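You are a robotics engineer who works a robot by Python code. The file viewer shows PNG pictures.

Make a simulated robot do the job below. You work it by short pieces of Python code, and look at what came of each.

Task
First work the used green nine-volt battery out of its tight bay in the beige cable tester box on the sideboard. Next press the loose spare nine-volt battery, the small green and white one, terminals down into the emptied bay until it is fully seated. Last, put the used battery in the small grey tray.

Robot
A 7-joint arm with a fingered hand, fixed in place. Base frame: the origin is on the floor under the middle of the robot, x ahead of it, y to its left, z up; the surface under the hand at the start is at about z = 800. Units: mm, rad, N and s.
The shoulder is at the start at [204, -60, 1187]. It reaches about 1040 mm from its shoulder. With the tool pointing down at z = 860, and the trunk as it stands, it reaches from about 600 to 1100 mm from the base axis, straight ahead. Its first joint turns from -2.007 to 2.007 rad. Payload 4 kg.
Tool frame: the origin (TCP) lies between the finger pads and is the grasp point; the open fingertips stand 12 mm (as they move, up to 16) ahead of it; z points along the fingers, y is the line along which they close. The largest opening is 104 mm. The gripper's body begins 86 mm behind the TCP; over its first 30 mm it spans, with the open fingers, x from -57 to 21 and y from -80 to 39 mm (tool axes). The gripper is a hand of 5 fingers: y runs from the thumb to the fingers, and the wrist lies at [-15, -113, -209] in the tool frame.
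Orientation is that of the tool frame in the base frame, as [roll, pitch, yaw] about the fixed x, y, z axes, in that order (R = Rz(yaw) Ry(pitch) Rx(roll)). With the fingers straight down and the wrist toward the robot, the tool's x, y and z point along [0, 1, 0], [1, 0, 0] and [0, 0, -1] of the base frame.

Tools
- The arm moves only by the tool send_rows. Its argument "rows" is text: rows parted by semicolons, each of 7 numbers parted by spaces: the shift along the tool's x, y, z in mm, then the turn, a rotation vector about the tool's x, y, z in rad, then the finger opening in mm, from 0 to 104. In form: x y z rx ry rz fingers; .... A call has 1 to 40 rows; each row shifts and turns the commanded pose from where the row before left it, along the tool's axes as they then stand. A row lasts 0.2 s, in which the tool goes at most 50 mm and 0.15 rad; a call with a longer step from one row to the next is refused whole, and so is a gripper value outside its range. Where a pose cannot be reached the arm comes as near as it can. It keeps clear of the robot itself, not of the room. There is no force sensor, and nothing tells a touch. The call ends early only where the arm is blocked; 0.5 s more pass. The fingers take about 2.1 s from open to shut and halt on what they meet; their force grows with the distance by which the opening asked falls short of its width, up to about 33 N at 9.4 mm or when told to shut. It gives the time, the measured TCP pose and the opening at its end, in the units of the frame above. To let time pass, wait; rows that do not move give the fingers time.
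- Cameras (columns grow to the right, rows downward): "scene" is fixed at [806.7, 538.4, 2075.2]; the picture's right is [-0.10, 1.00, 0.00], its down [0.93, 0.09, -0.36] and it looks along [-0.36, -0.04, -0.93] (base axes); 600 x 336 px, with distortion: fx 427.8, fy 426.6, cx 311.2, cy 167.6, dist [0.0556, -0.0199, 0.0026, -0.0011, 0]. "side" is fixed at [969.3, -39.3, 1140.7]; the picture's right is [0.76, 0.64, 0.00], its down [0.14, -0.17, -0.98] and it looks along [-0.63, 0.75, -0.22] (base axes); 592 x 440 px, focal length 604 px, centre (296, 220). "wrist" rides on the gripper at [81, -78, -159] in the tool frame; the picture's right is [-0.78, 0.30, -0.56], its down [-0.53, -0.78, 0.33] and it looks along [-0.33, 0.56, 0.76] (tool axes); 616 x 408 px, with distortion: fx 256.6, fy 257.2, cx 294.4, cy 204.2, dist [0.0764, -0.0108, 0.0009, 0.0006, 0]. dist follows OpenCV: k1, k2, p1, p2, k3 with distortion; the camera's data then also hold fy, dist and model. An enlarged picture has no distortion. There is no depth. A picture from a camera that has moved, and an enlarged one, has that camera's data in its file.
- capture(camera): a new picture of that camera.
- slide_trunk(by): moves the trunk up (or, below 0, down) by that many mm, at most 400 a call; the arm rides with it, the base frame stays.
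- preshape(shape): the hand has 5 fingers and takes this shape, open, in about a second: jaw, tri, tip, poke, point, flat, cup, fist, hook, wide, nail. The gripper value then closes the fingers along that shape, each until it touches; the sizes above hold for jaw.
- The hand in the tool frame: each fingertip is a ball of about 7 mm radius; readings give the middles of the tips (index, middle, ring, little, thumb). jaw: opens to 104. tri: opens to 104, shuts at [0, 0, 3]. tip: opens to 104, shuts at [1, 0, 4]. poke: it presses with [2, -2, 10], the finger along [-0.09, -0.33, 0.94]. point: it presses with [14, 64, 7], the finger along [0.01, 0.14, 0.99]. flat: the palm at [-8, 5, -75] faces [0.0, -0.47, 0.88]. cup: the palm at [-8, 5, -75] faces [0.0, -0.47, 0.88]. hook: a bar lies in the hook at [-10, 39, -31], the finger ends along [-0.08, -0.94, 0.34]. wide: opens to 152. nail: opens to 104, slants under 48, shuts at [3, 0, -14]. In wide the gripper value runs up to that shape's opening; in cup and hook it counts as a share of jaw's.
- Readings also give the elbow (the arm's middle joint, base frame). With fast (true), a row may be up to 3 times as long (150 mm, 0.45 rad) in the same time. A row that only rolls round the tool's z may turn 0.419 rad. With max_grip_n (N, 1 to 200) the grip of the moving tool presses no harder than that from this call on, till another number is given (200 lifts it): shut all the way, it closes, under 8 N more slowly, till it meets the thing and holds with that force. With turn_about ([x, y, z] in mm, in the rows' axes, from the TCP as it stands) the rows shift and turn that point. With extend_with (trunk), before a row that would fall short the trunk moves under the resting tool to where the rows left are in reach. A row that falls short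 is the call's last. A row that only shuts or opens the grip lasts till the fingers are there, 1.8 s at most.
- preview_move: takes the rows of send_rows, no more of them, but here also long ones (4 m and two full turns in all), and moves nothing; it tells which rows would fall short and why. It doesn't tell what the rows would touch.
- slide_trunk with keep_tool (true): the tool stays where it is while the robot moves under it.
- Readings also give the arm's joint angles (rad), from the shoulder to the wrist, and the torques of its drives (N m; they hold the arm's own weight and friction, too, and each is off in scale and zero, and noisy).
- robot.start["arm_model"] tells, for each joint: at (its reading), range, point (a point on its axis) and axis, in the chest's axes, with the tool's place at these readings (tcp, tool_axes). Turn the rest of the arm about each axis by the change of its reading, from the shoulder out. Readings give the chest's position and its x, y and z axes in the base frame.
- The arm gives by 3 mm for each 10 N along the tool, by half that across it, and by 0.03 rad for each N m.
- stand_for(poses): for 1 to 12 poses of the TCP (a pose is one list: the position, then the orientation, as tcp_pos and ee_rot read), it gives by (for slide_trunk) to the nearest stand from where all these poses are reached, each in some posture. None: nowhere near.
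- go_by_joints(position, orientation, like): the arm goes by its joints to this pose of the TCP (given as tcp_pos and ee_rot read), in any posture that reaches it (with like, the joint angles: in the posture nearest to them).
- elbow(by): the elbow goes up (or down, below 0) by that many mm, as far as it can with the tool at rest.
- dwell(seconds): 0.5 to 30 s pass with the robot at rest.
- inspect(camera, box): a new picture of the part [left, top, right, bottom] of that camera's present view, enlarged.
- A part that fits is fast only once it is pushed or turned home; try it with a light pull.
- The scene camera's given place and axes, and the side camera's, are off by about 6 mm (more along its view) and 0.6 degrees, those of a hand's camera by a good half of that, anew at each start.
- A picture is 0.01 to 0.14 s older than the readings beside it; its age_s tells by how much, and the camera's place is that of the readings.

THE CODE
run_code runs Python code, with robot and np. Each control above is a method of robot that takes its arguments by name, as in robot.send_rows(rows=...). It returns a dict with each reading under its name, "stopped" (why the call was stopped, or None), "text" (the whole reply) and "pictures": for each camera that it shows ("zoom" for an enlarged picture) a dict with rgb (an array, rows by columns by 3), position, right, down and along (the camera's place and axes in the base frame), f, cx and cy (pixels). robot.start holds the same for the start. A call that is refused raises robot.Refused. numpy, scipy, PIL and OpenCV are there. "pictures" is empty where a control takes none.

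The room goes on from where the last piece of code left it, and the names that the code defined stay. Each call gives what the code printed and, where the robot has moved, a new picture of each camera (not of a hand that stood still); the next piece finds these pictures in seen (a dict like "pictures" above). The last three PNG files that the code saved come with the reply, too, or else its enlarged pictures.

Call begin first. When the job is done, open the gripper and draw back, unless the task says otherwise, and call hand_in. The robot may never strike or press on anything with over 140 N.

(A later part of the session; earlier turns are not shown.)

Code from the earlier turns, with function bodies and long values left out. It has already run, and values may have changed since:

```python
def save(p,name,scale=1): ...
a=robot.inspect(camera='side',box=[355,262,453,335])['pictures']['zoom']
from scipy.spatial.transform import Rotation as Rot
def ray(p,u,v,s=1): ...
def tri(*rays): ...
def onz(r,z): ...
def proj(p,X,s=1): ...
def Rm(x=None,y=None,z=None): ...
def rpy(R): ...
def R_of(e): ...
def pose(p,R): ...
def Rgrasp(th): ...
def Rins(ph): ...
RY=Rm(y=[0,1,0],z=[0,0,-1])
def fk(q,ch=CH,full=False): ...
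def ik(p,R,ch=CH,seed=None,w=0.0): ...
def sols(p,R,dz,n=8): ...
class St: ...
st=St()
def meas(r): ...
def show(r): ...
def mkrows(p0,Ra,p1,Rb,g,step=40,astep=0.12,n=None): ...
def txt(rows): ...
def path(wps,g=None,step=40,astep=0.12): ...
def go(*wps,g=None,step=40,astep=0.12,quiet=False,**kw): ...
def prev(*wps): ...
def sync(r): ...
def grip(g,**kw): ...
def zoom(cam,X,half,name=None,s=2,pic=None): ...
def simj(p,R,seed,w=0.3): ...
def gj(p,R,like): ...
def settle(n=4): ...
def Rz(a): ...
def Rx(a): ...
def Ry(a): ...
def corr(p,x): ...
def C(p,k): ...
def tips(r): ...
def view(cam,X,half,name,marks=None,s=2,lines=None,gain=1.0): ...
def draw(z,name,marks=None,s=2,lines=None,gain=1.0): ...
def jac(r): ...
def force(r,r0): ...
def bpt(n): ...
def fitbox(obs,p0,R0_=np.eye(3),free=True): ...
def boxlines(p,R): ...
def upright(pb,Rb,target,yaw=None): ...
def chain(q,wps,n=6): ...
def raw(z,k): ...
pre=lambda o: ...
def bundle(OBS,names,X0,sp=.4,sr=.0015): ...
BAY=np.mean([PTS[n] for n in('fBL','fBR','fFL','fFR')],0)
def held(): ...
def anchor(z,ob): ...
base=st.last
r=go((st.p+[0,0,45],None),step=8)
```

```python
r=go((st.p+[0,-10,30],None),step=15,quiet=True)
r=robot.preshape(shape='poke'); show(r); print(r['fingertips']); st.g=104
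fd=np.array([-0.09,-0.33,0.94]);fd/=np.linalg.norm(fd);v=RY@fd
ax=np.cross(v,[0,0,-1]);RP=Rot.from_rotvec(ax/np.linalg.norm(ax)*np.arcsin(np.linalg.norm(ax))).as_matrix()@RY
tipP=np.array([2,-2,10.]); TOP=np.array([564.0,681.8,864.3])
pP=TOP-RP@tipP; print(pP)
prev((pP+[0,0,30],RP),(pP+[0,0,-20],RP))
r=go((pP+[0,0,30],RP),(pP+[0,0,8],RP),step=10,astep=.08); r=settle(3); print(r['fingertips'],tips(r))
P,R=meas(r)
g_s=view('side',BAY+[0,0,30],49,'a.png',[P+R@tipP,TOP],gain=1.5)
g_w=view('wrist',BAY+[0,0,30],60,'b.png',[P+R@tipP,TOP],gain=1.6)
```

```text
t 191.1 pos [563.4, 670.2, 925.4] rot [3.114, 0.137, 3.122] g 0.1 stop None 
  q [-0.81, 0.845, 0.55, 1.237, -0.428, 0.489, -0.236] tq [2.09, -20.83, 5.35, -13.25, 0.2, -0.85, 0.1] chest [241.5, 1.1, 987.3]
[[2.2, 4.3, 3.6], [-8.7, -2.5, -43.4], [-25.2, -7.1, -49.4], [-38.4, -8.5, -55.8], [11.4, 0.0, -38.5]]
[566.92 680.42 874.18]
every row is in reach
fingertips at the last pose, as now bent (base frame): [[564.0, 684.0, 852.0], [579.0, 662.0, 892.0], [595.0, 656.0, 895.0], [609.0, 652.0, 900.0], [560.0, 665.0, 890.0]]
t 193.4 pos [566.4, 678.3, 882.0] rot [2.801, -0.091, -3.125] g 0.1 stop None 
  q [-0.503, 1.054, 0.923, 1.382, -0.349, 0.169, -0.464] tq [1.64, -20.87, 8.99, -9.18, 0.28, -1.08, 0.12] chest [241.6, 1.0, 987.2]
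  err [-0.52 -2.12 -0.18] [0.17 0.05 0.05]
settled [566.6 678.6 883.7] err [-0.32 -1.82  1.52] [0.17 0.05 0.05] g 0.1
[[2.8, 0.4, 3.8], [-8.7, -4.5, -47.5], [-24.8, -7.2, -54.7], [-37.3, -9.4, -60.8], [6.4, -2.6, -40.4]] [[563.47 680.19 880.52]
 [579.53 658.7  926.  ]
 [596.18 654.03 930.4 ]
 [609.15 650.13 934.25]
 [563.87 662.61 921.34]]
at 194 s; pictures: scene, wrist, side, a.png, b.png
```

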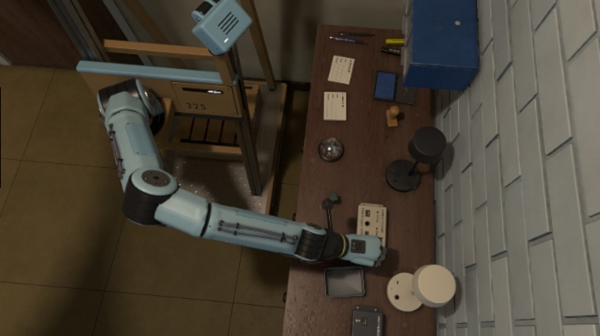

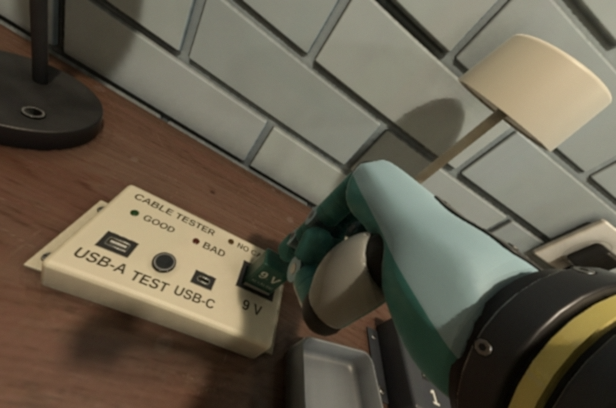

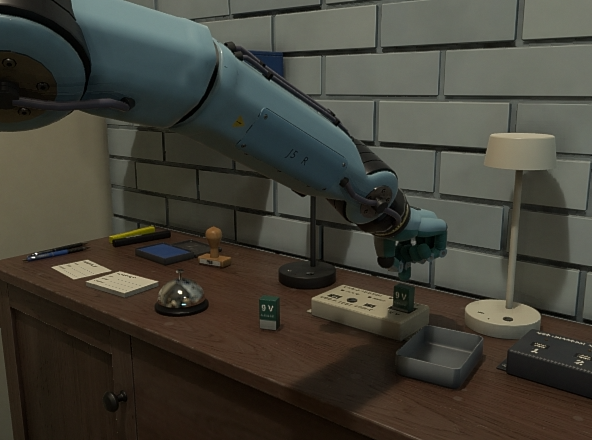

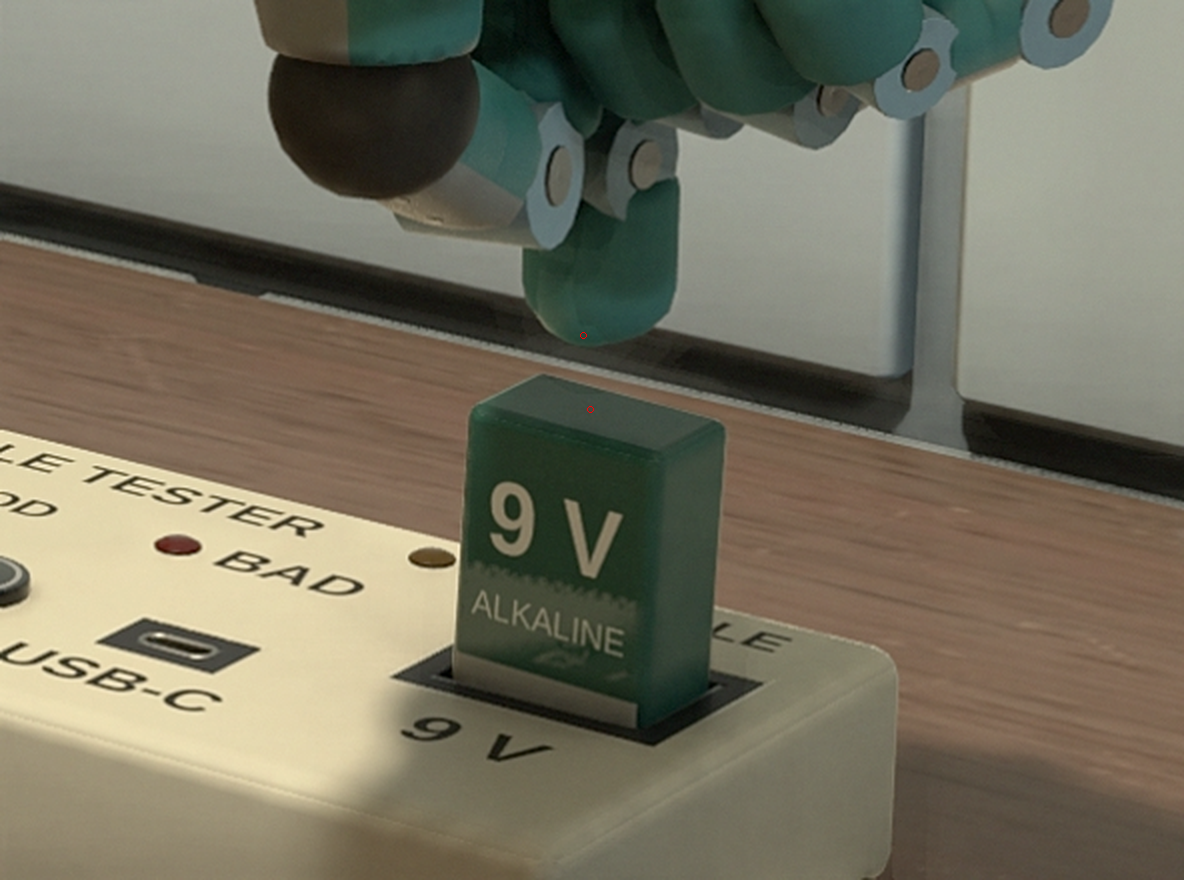

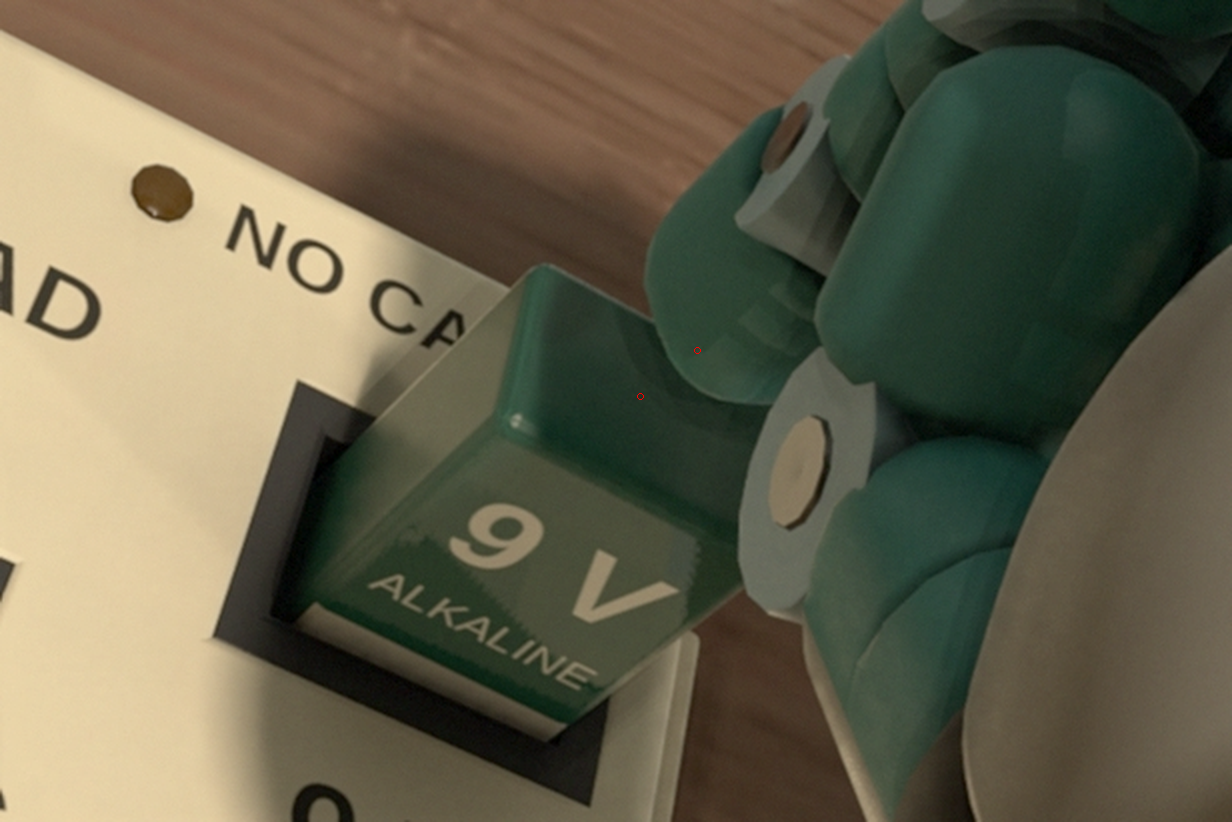

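```python
def band(z):
    # height of the white band's upper edge on the front face, at three places
    out=[]
    im=z['rgb'].astype(float)
    for dx in (-8,0,8):
        zs=np.arange(829.0,839,0.05)
        uv=np.array([proj(z,[BAY[0]+.4+dx,BAY[1]-8.7,zz]) for zz in zs])
        from scipy.ndimage import map_coordinates,gaussian_filter1d
        v=np.mean([map_coordinates(im[...,0],[uv[:,1]+k*.25,uv[:,0]+k],order=1) for k in(-3,-2,-1,0,1,2,3)],0)
        dv=gaussian_filter1d(v,3,order=1); out.append(zs[np.argmin(dv)])
    return np.array(out)
refb=band(C(a,'side')); print('ref',refb,'now',band(g_s)-refb)
base=st.last
r=go((pP+[0,0.5,2],RP),step=3,quiet=True); print(meas(r)[0]-st.p,force(r,base))
for i in range(9):
    r=go((st.p+[0,0,-2],None),quiet=True); F=force(r,base)
    g_s=view('side',BAY+[0,0,15],49,'a.png',gain=1.5); bd=band(g_s)-refb
    print((st.p-pP)[2],meas(r)[0]-st.p,F,r['fingertips'][0],bd)
    if F[2]<-24 or bd.mean()<0.15: break
```

```text
ref [831.95 832.   832.05] now [1.9  1.65 1.35]
[-0.32 -1.02 -0.38] [ 0.5   1.11 -1.12]
0.0 [-0.22 -1.22  0.22] [ 0.24  0.9  -0.63] [2.8, 0.4, 3.8] [1.9 1.6 1.3]
-2.0 [ 0.98 -1.92  0.62] [ 0.56  0.68 -1.01] [2.3, 0.6, 3.5] [-0.2  -0.2   5.55]
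-4.0 [ 0.48 -1.82  0.82] [ 0.87  0.62 -3.29] [2.3, 0.6, 3.5] [-0.1  -0.2  -0.25]
at 197 s; pictures: scene, wrist, side, a.png
```

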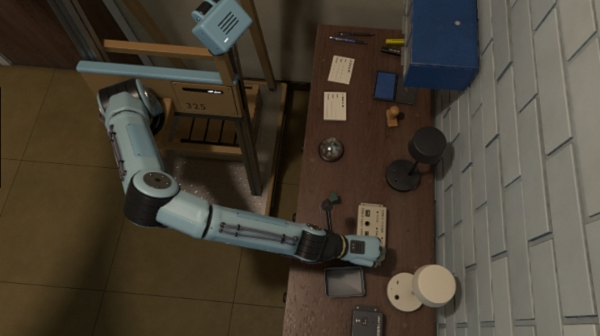

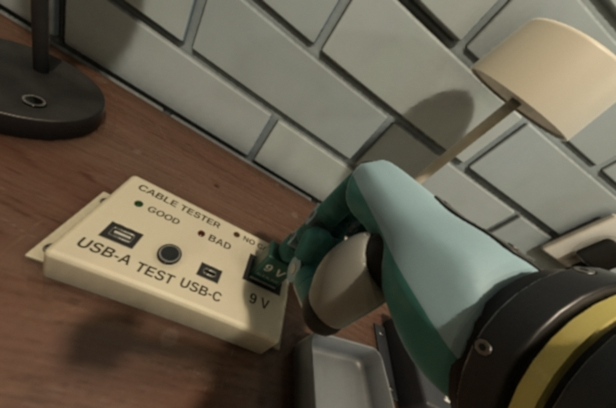

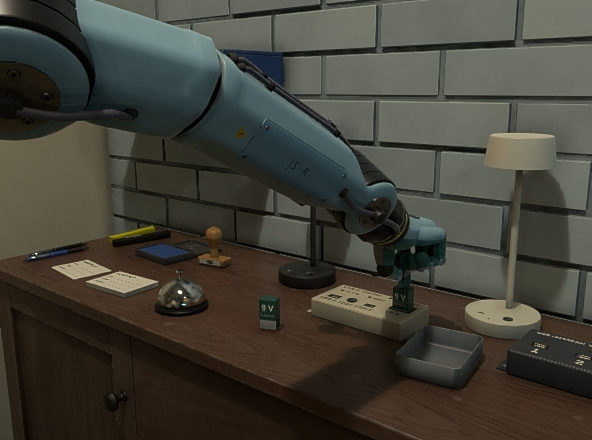

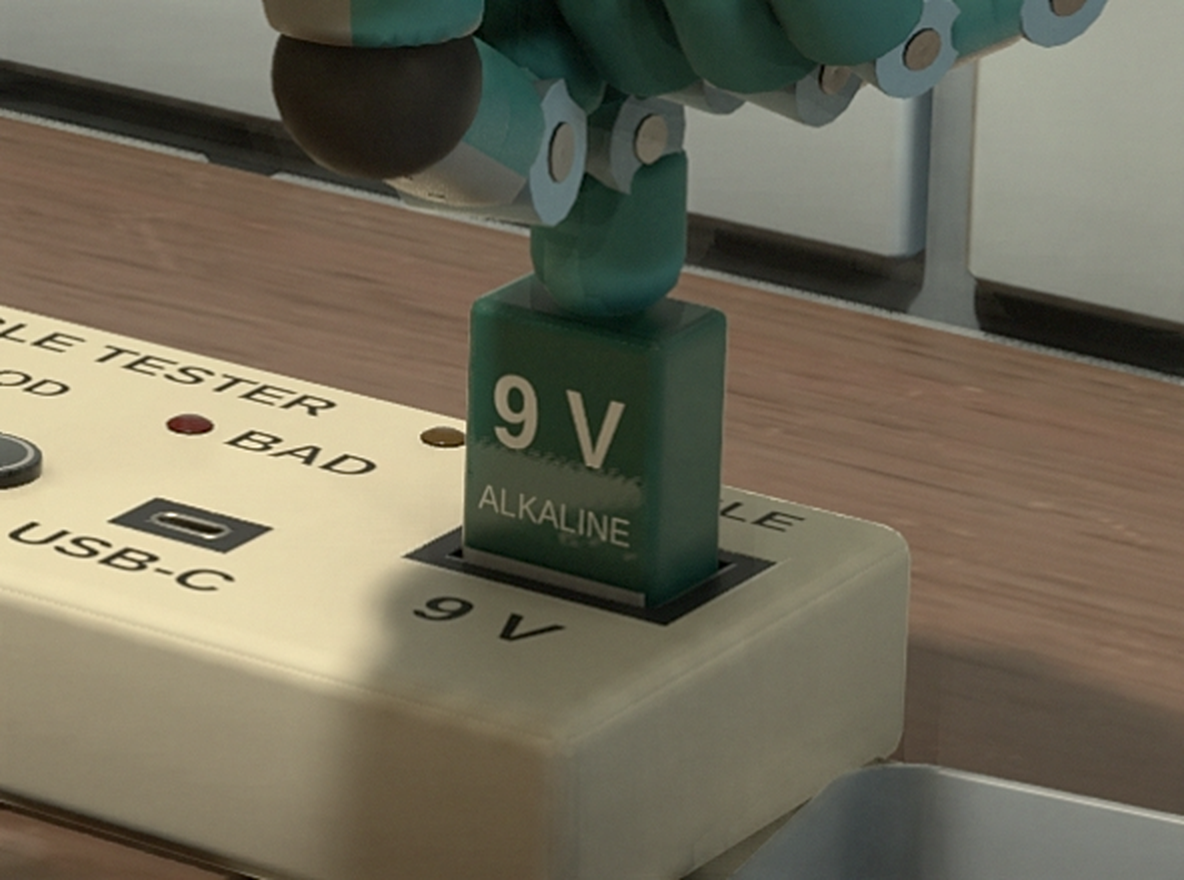

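```python
for i in range(5):
    r=go((st.p+[0,0,-2],None),quiet=True); F=force(r,base)
    g_s=view('side',BAY+[0,0,15],49,'b.png',gain=1.5); bd=band(g_s)-refb
    print((st.p-pP)[2],meas(r)[0]-st.p,F,r['fingertips'][0],bd)
    if F[2]<-16: break
r=go((pP+[0,0,25],RP),step=5); r=robot.dwell(seconds=1.5)
g_s=view('side',BAY+[0,0,15],49,'a.png',gain=1.5); print('after',band(g_s)-refb)
```

```text
-6.0 [ 0.28 -1.82  2.92] [ 0.32 -0.22 -5.12] [2.3, 0.6, 3.5] [0.   0.   5.75]
-8.0 [ 0.28 -1.82  4.82] [ 0.76 -0.09 -6.86] [2.3, 0.6, 3.5] [0.05 0.   5.75]
-10.0 [ 0.28 -1.82  6.72] [-0.22 -1.74 -9.11] [2.3, 0.6, 3.5] [0.05 0.   5.75]
-12.0 [ 0.28 -2.12  8.72] [ -0.52  -2.61 -11.41] [2.3, 0.6, 3.5] [0.05 0.   5.75]
-14.0 [ 0.28 -1.92 10.62] [ -0.6   -1.85 -14.94] [2.3, 0.6, 3.5] [0.05 0.   0.  ]
t 201.5 pos [566.3, 677.6, 897.3] rot [2.8, -0.09, -3.125] g 0.1 stop None 
  q [-0.499, 1.031, 0.929, 1.379, -0.34, 0.19, -0.459] tq [1.75, -20.82, 9.62, -10.15, 0.35, -0.93, 0.28] chest [240.9, 1.7, 986.5]
  err [-0.62 -2.82 -1.88] [ 0.23 -0.    0.05]
after [0.   0.   5.75]
at 203 s; pictures: scene, wrist, side, b.png, a.png
```

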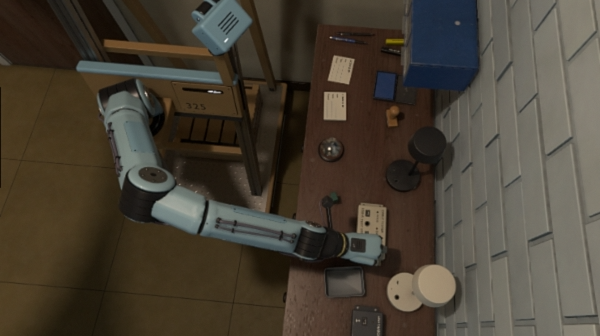

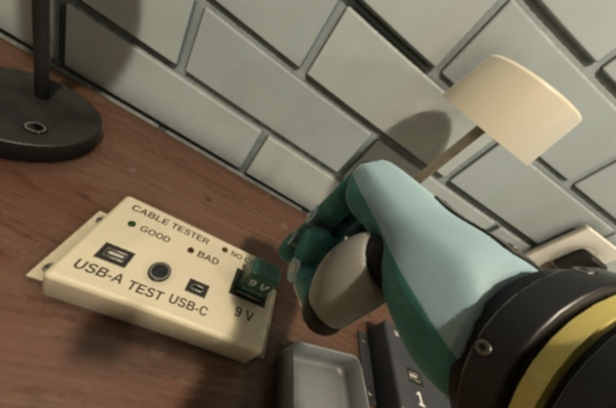

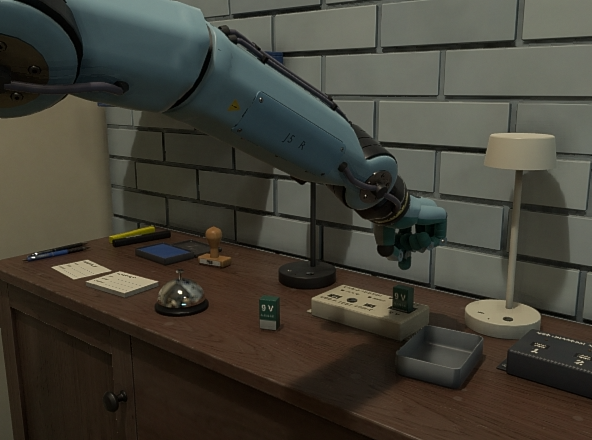

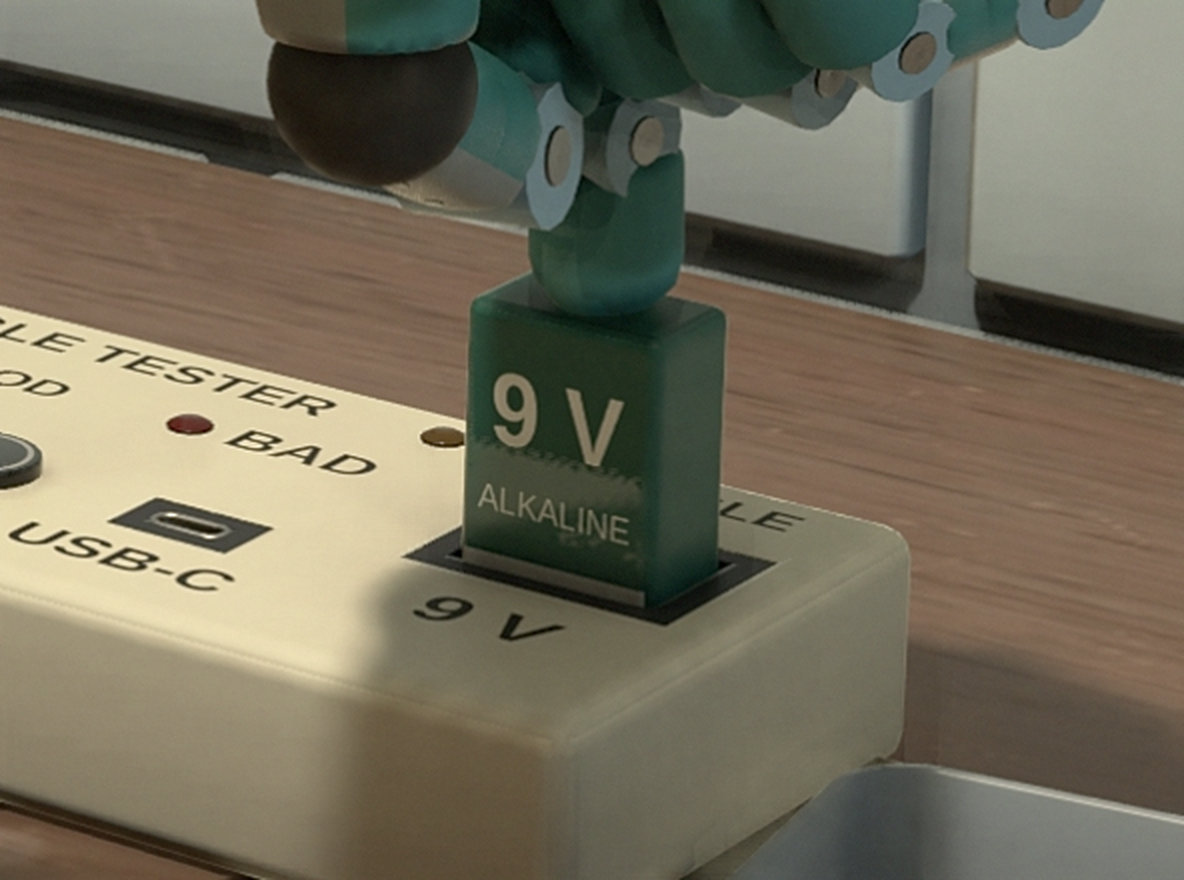

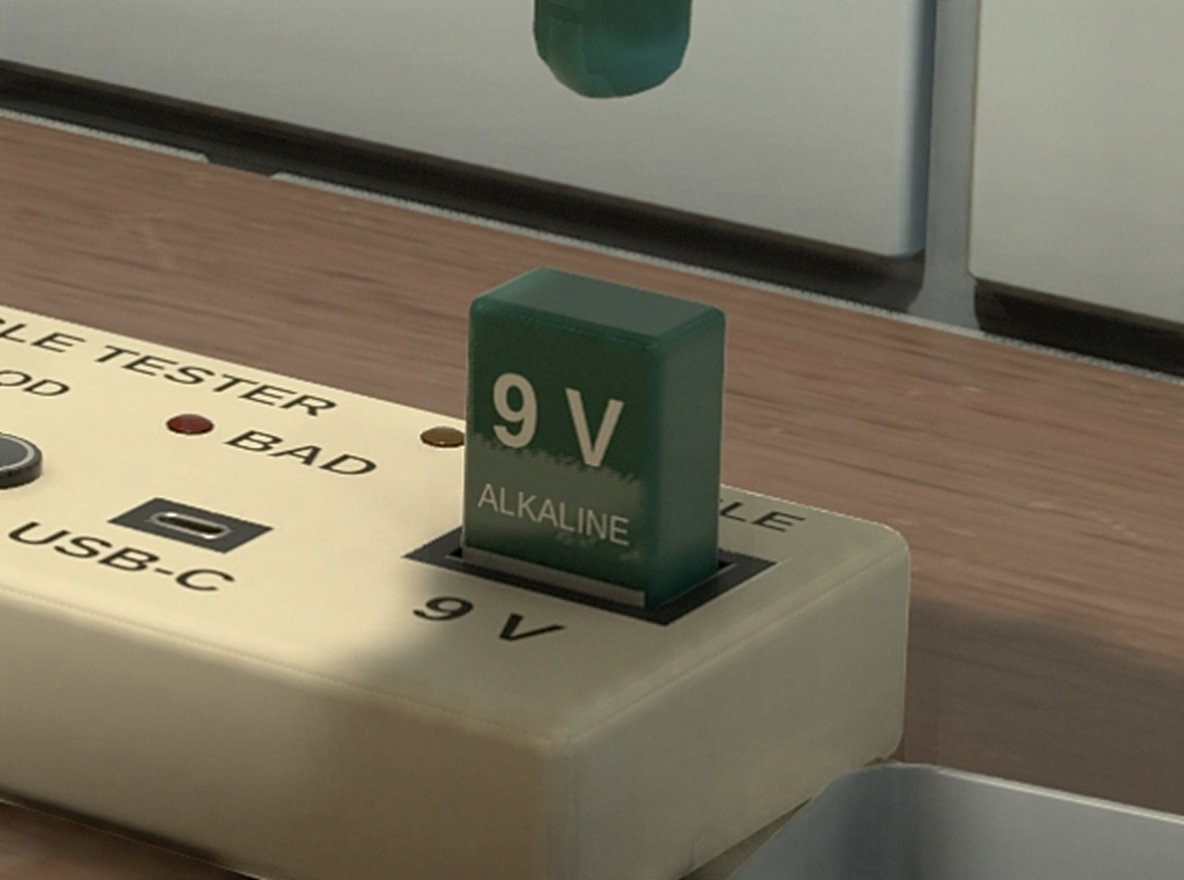

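```python
r=go(([555,600,950],RP),([500,470,960],Rz(-20)@RY),step=25,astep=.1)
r=robot.preshape(shape='tip'); st.g=104; r=grip(50)
u_s=view('side',[421,559,825],49,'a.png',gain=1.5)
u_c=view('scene',[655,610,815],50,'b.png',gain=1.3)
u_t=view('side',[655,610,815],60,'c.png',gain=1.5)
```

```text
t 205.5 pos [501.6, 466.6, 958.8] rot [3.139, 0.0, 2.792] g 0.1 stop None 
  q [-0.681, 0.326, 0.45, 1.974, -0.199, 0.23, 0.019] tq [1.86, -12.86, 2.17, -11.73, 0.2, -0.97, 0.17] chest [240.7, 1.4, 986.6]
  err [ 1.6 -3.4 -1.2] [ 0.14 -0.05 -0.03]
grip 50 -> 49.4 [[-0.3, 32.2, 3.8], [-8.7, -4.5, -47.5], [-24.9, -7.1, -55.7], [-37.7, -7.5, -61.8], [-0.6, -33.2, 3.1]] [501.3, 466.9, 958.8] None
at 208 s; pictures: scene, wrist, side, a.png, b.png, c.png
```

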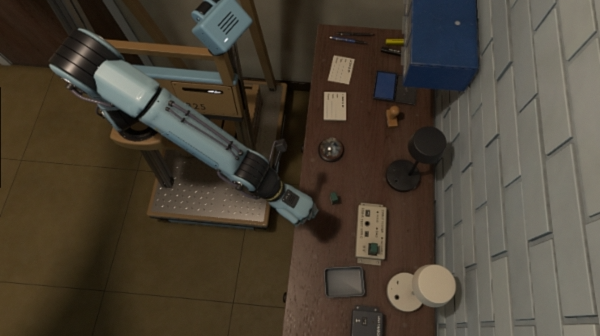

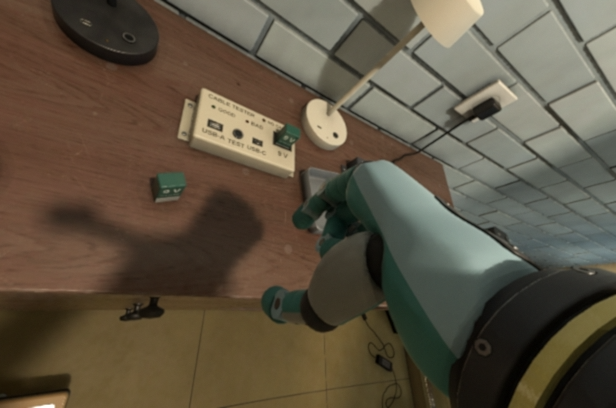

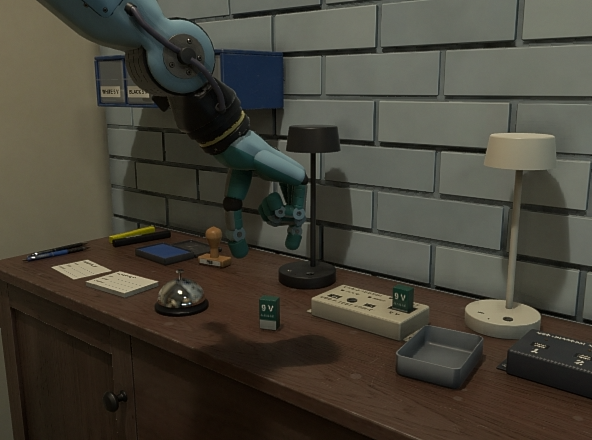

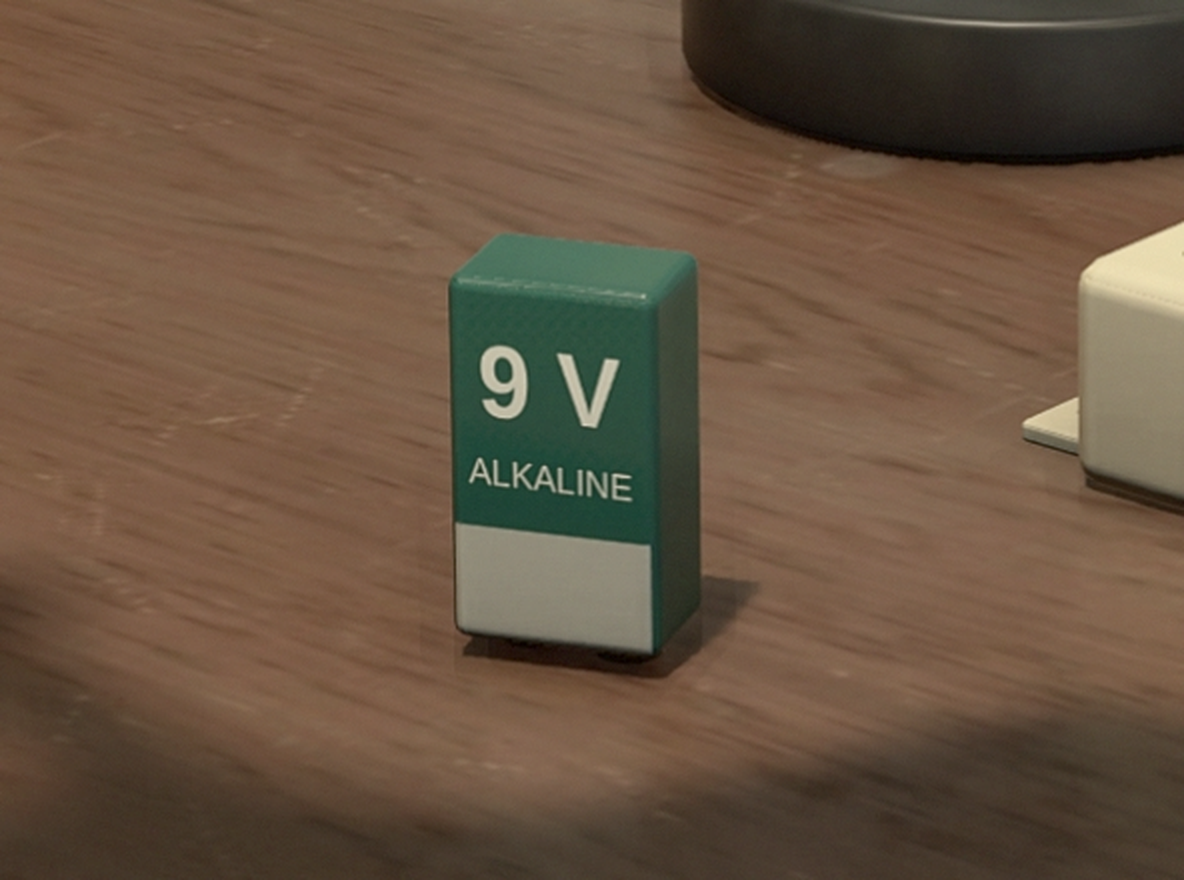

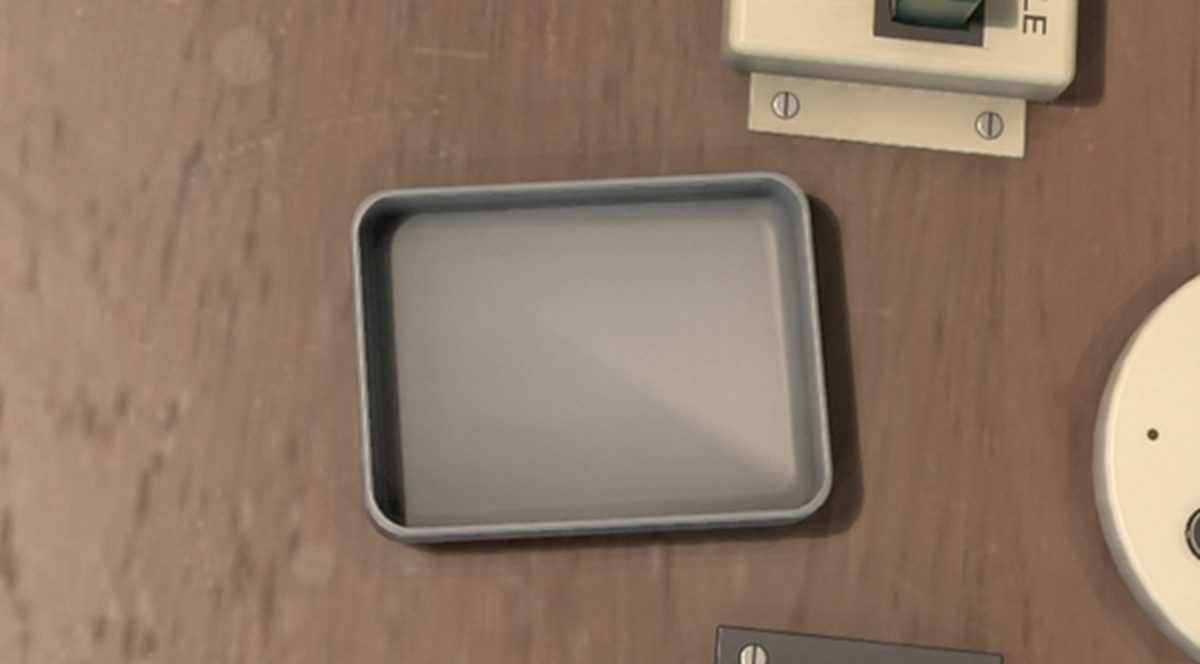

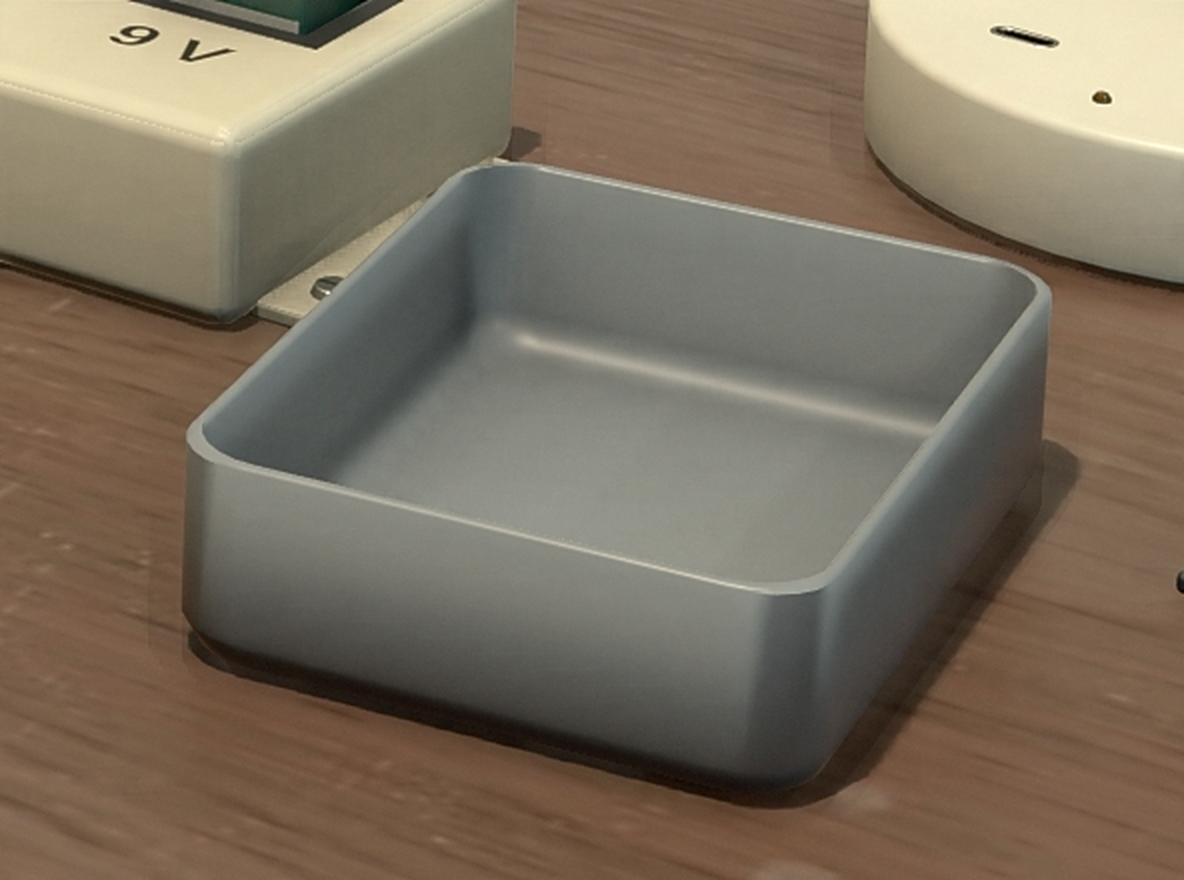

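```python
for pa,pc in [((192,452),(360,198)),((805,590),(378,532)),((1044,278),(822,512)),((488,166),(797,180))]:
    print(tri(ray(u_t,*pa,2),ray(u_c,*pc,2)))
cs=np.array([onz(ray(u_c,*uv,2),828) for uv in [(352,194),(367,541),(833,522),(806,170)]]); print(cs,cs.mean(0))
TR=cs.mean(0); tyaw=np.degrees(np.arctan2(*((cs[1]-cs[0]+cs[2]-cs[3])[[1,0]]))); print(tyaw)
os_=dict(tFL=(451,281),tFR=(655,304),tBL=(499,235),tBR=(695,257),bFL=(456,631),bFR=(656,655),bBR=(700,606),wFL=(456,521),wFR=(651,546))
tu=np.mean([onz(ray(u_s,*os_[n],2),847.7) for n in('tBL','tBR','tFR','tFL')],0); print(tu)
pu,Ru=fitbox([(u_s,os_)],[421,559,803.5],Rz(21))
RU=Rz(21)@Rins(47); pad=np.array([tu[0],tu[1],829.]); pU=pad-RU@[0,0,3.5]
RT=Rz(90+tyaw)@Rins(-40); pT=np.array([TR[0],TR[1],816])
prev(([430,490,900],RU),(pU-RU[:,2]*45,RU),(pU,RU),(pU+[0,0,70],RU),([540,520,920],Rz(50)@Rins(10)),(pT+[0,0,70],RT),(pT,RT))
ch=np.array(st.last['chest position'])
_=chain(np.array(st.last['joint angles']),[([430,490,900],RU),(pU,RU),(pU+[0,0,70],RU),([540,520,920],Rz(50)@Rins(10)),(pT+[0,0,70],RT),(pT,RT)])
```

```text
(array([631.68, 549.72, 827.67]), [0.43, 0.43])
(array([706.78, 560.38, 829.33]), [0.48, 0.48])
(array([691.58, 662.84, 828.99]), [0.77, 0.77])
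(array([616.65, 652.92, 827.67]), [0.03, 0.03])
[[630.6  547.54 828.  ]
 [709.38 558.21 828.  ]
 [694.2  665.88 828.  ]
 [614.11 654.87 828.  ]] [662.07 606.63 828.  ]
7.769919878922466
[421.88 556.02 847.7 ]
pos [417.94 560.23 801.41] axis [-0.    0.01  1.  ] tilt 0.3 yaw 23.2 rms 1.4 offs [-0. -0.  0.]
every row is in reach
fingertips at the last pose, as now bent (base frame): [[660.0, 636.0, 812.0], [639.0, 597.0, 857.0], [646.0, 595.0, 874.0], [652.0, 595.0, 887.0], [668.0, 572.0, 813.0]]
[430, 490, 900] [-0.72  0.45  0.55  2.35  0.32 -0.64  0.64] 0.0 elbow [ 389.86   97.97 1353.23]
[422.79 553.63 831.39] [-0.85  0.69  0.49  2.18  0.38 -0.75  0.57] 0.0 elbow [ 422.73  177.06 1290.34]
[422.79 553.63 901.39] [-0.85  0.53  0.5   2.18  0.47 -0.59  0.53] 0.0 elbow [ 386.85  134.86 1336.31]
[540, 520, 920] [-1.05  0.47  0.    1.84  0.19  0.17  0.06] 0.0 elbow [ 354.    136.32 1347.54]
[662.07 606.63 886.  ] [-1.12  0.74 -0.12  1.56 -0.38 -0.07 -0.49] 0.0 elbow [ 381.86  221.68 1273.58]
[662.07 606.63 816.  ] [-1.18  0.85 -0.2   1.57 -0.32 -0.2  -0.49] 0.0 elbow [ 380.54  255.3  1236.9 ]
at 208 s; pictures: scene, wrist, side
```

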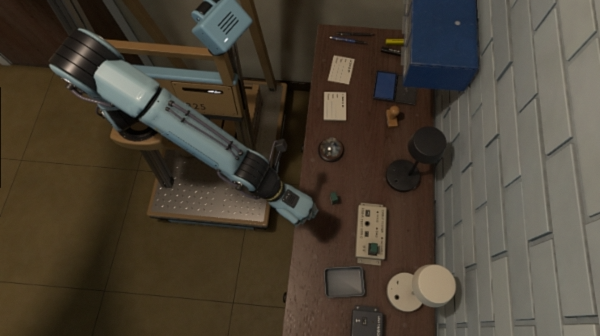

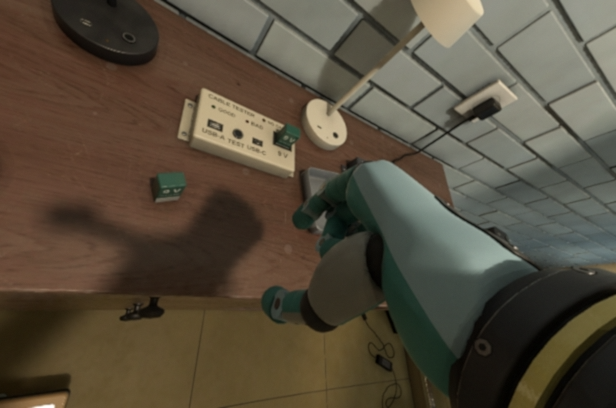

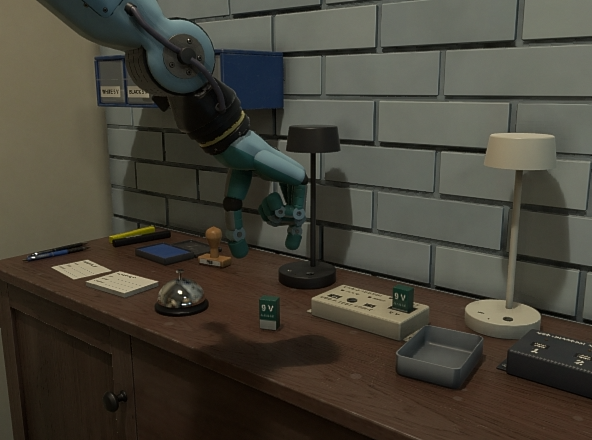

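```python
RU=Rz(22)@Rins(47); pU=pad-RU@[0,0,3.5]
r=go(([440,490,910],RU),step=25,astep=.1)
r=go((pU-RU[:,2]*35,RU),step=12); r=settle(3)
pu=np.array([tu[0],tu[1],803.5]);Ru=Rz(22)
u_w=view('wrist',pad,60,'b.png',tips(r),gain=1.4,lines=boxlines(pu,Ru))
u_c=view('scene',pad,50,'c.png',tips(r),gain=1.3,lines=boxlines(pu,Ru))
```

```text
t 211.3 pos [439.0, 487.8, 910.6] rot [3.138, -0.824, 1.96] g 50.0 stop None 
  q [-0.616, 0.45, 0.627, 2.337, 0.298, -0.611, 0.614] tq [1.49, -12.3, 3.31, -8.43, 0.1, -1.29, 0.06] chest [240.7, 1.4, 986.6]
  err [-1.  -2.2  0.6] [ 0.25 -0.05  0.15]
t 213.1 pos [432.6, 528.4, 853.4] rot [3.138, -0.824, 1.96] g 50.0 stop None 
  q [-0.728, 0.637, 0.578, 2.25, 0.335, -0.728, 0.552] tq [1.6, -14.69, 4.17, -6.37, -0.09, -1.18, 0.14] chest [240.7, 1.5, 986.6]
  err [ 0.18 -1.51 -1.86] [ 0.25 -0.05  0.15]
settled [432.4 528.3 853.1] err [-0.02 -1.61 -2.16] [ 0.25 -0.05  0.26] g 50.0
at 214 s; pictures: scene, wrist, side, b.png, c.png
```

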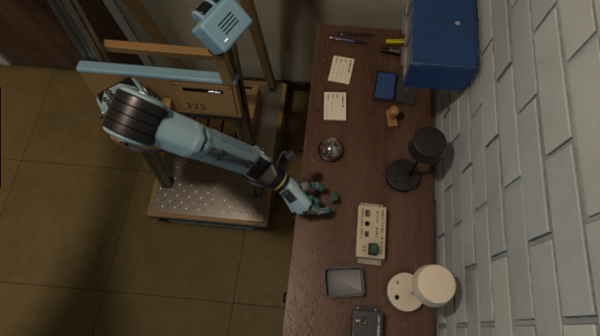

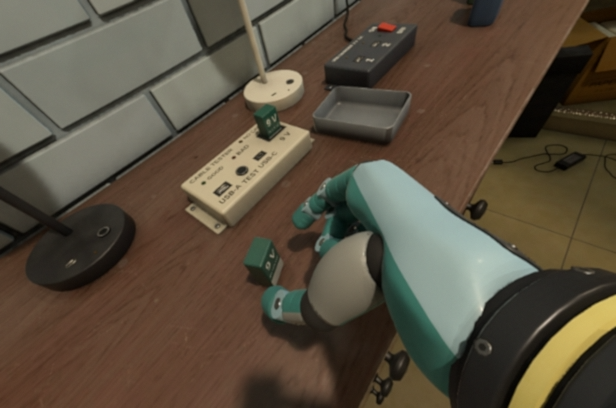

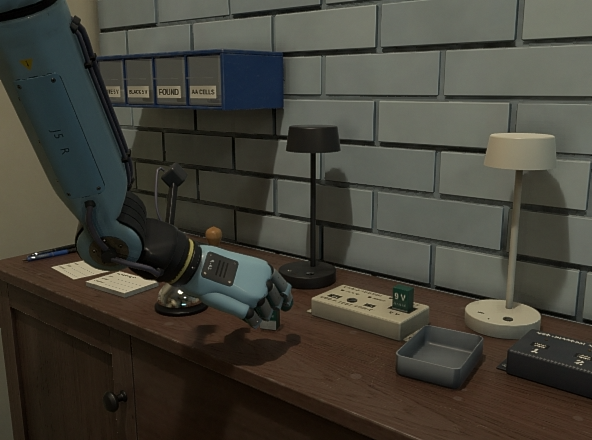

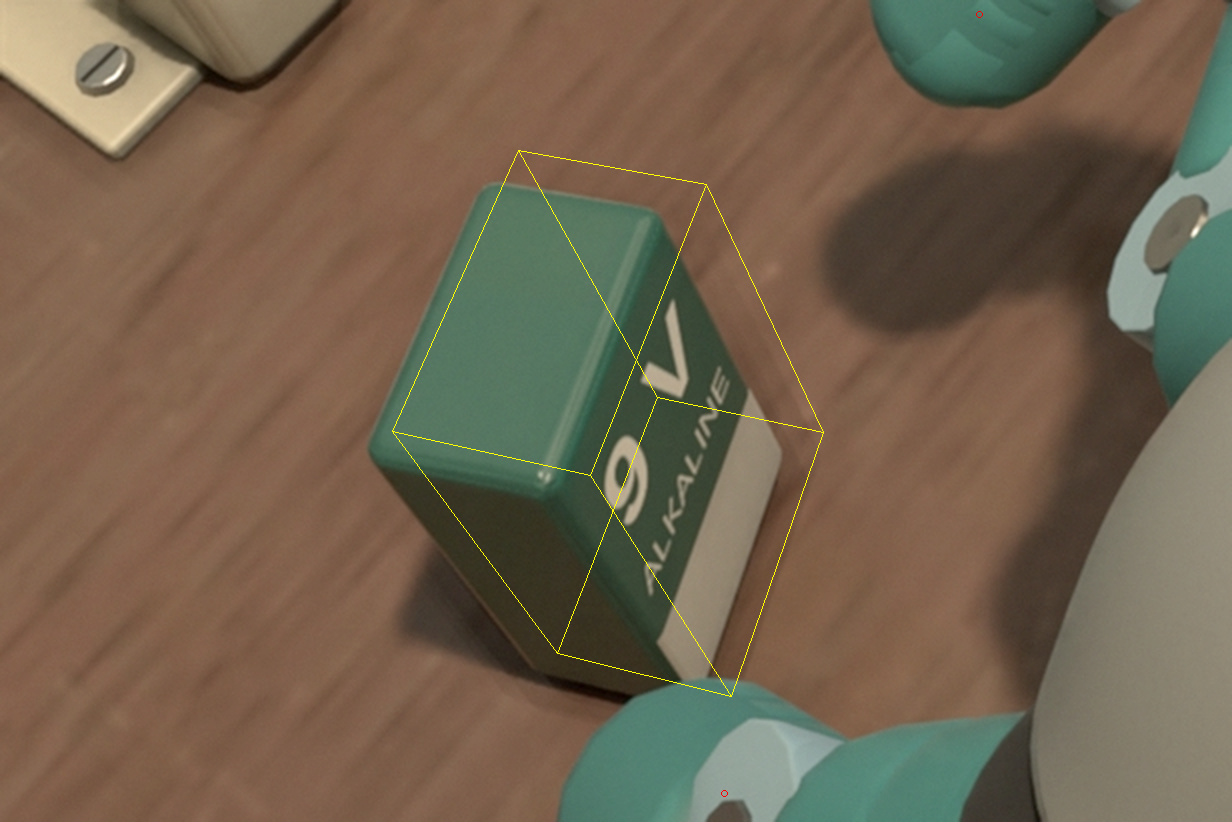

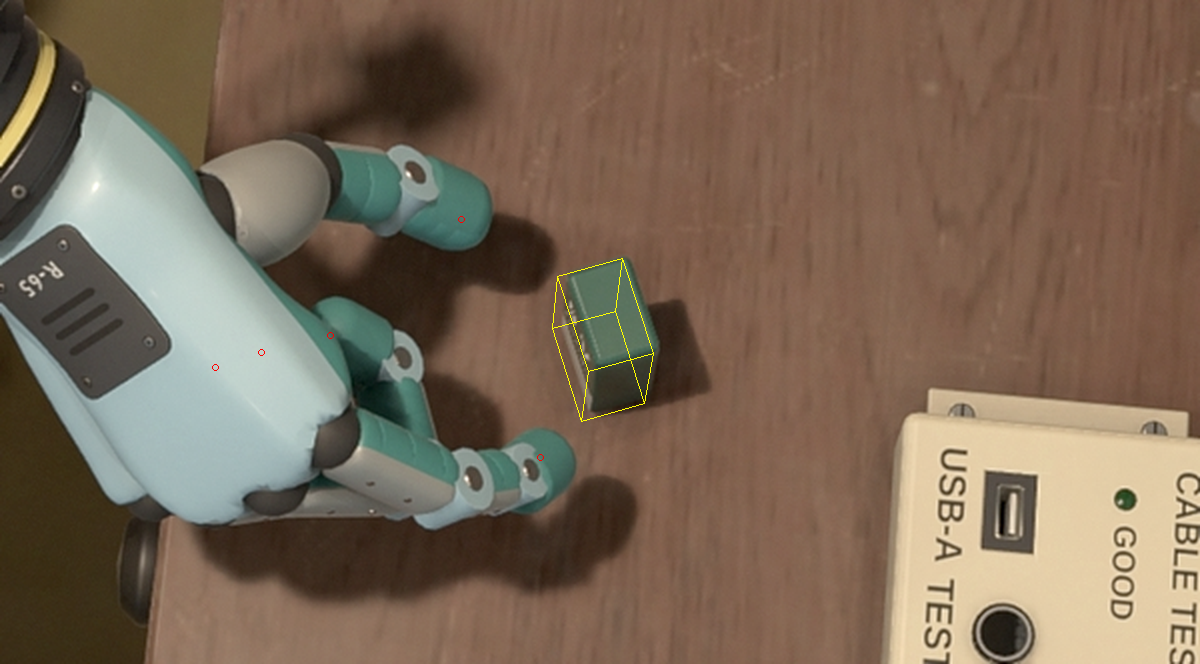

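```python
pu,Ru=fitbox([(u_s,os_),(u_w,dict(tBR=(487,186),tFR=(656,212),tFL=(549,490),tBL=(372,452),bFR=(781,455),wFR=(747,390),wFL=(658,640))),
 (u_c,dict(tFL=(566,277),tBL=(627,259),tBR=(659,347),tFR=(596,365),bFR=(593,411)))],pu,Ru)
pad=np.array([pu[0],pu[1],829.]); pU=pad-RU@[0,0,3.5]
r=go((pU+[0,1.2,1.2],RU),step=8); r=settle(2)
e=meas(r)[0]-pU; print('e',e)
if np.linalg.norm(e)>1.3: r=go((st.p-e*.8,RU),quiet=True); r=settle(2)
r=grip(36); r=grip(30); print(tips(r)[[0,4]],pad)
r=grip(20); r=settle(2)
u_w=view('wrist',pad,60,'b.png',tips(r),gain=1.4,lines=boxlines(pu,Ru))
u_c=view('scene',pad,50,'c.png',tips(r),gain=1.3)
```

```text
pos [419.21 558.43 801.81] axis [0.01 0.   1.  ] tilt 0.4 yaw 23.1 rms 2.1 offs [ 0.04  0.29  0.45 -0.35  0.15 -0.34  0.31 -0.44 -0.11]
t 215.3 pos [419.9, 555.8, 831.6] rot [3.138, -0.824, 1.96] g 50.0 stop None 
  q [-0.813, 0.707, 0.539, 2.182, 0.37, -0.752, 0.536] tq [1.53, -16.16, 4.17, -7.69, -0.11, -1.0, 0.1] chest [241.2, 0.5, 985.7]
  err [-0.27 -1.46 -0.99] [ 0.25 -0.05  0.15]
settled [419.6 555.9 831.7] err [-0.57 -1.36 -0.89] [ 0.25 -0.05  0.15] g 50.0
e [-0.57 -0.16  0.31]
grip 36 -> 37.5 [[0.0, 24.6, 3.7], [-8.7, -4.5, -47.5], [-24.9, -7.1, -55.7], [-36.6, -8.9, -61.8], [-0.3, -25.2, 3.2]] [419.6, 555.9, 831.6] None
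grip 30 -> 30.3 [[0.2, 22.2, 4.1], [-8.7, -4.5, -47.5], [-24.9, -7.1, -55.7], [-36.3, -8.7, -62.6], [-0.2, -23.1, 3.7]] [419.6, 555.8, 831.6] None
[[438.98 567.08 829.02]
 [397.24 549.48 828.88]] [419.21 558.43 829.  ]
grip 20 -> 23.0 [[0.7, 16.0, 3.9], [-7.7, -3.0, -52.8], [-25.0, -6.7, -61.4], [-35.8, -8.4, -66.8], [0.1, -19.3, 1.4]] [419.5, 555.9, 831.4] None
settled [419.6 555.9 831.5] err [-0.57 -1.36 -1.09] [ 0.25 -0.05  0.15] g 22.9
at 220 s; pictures: scene, wrist, side, b.png, c.png
```

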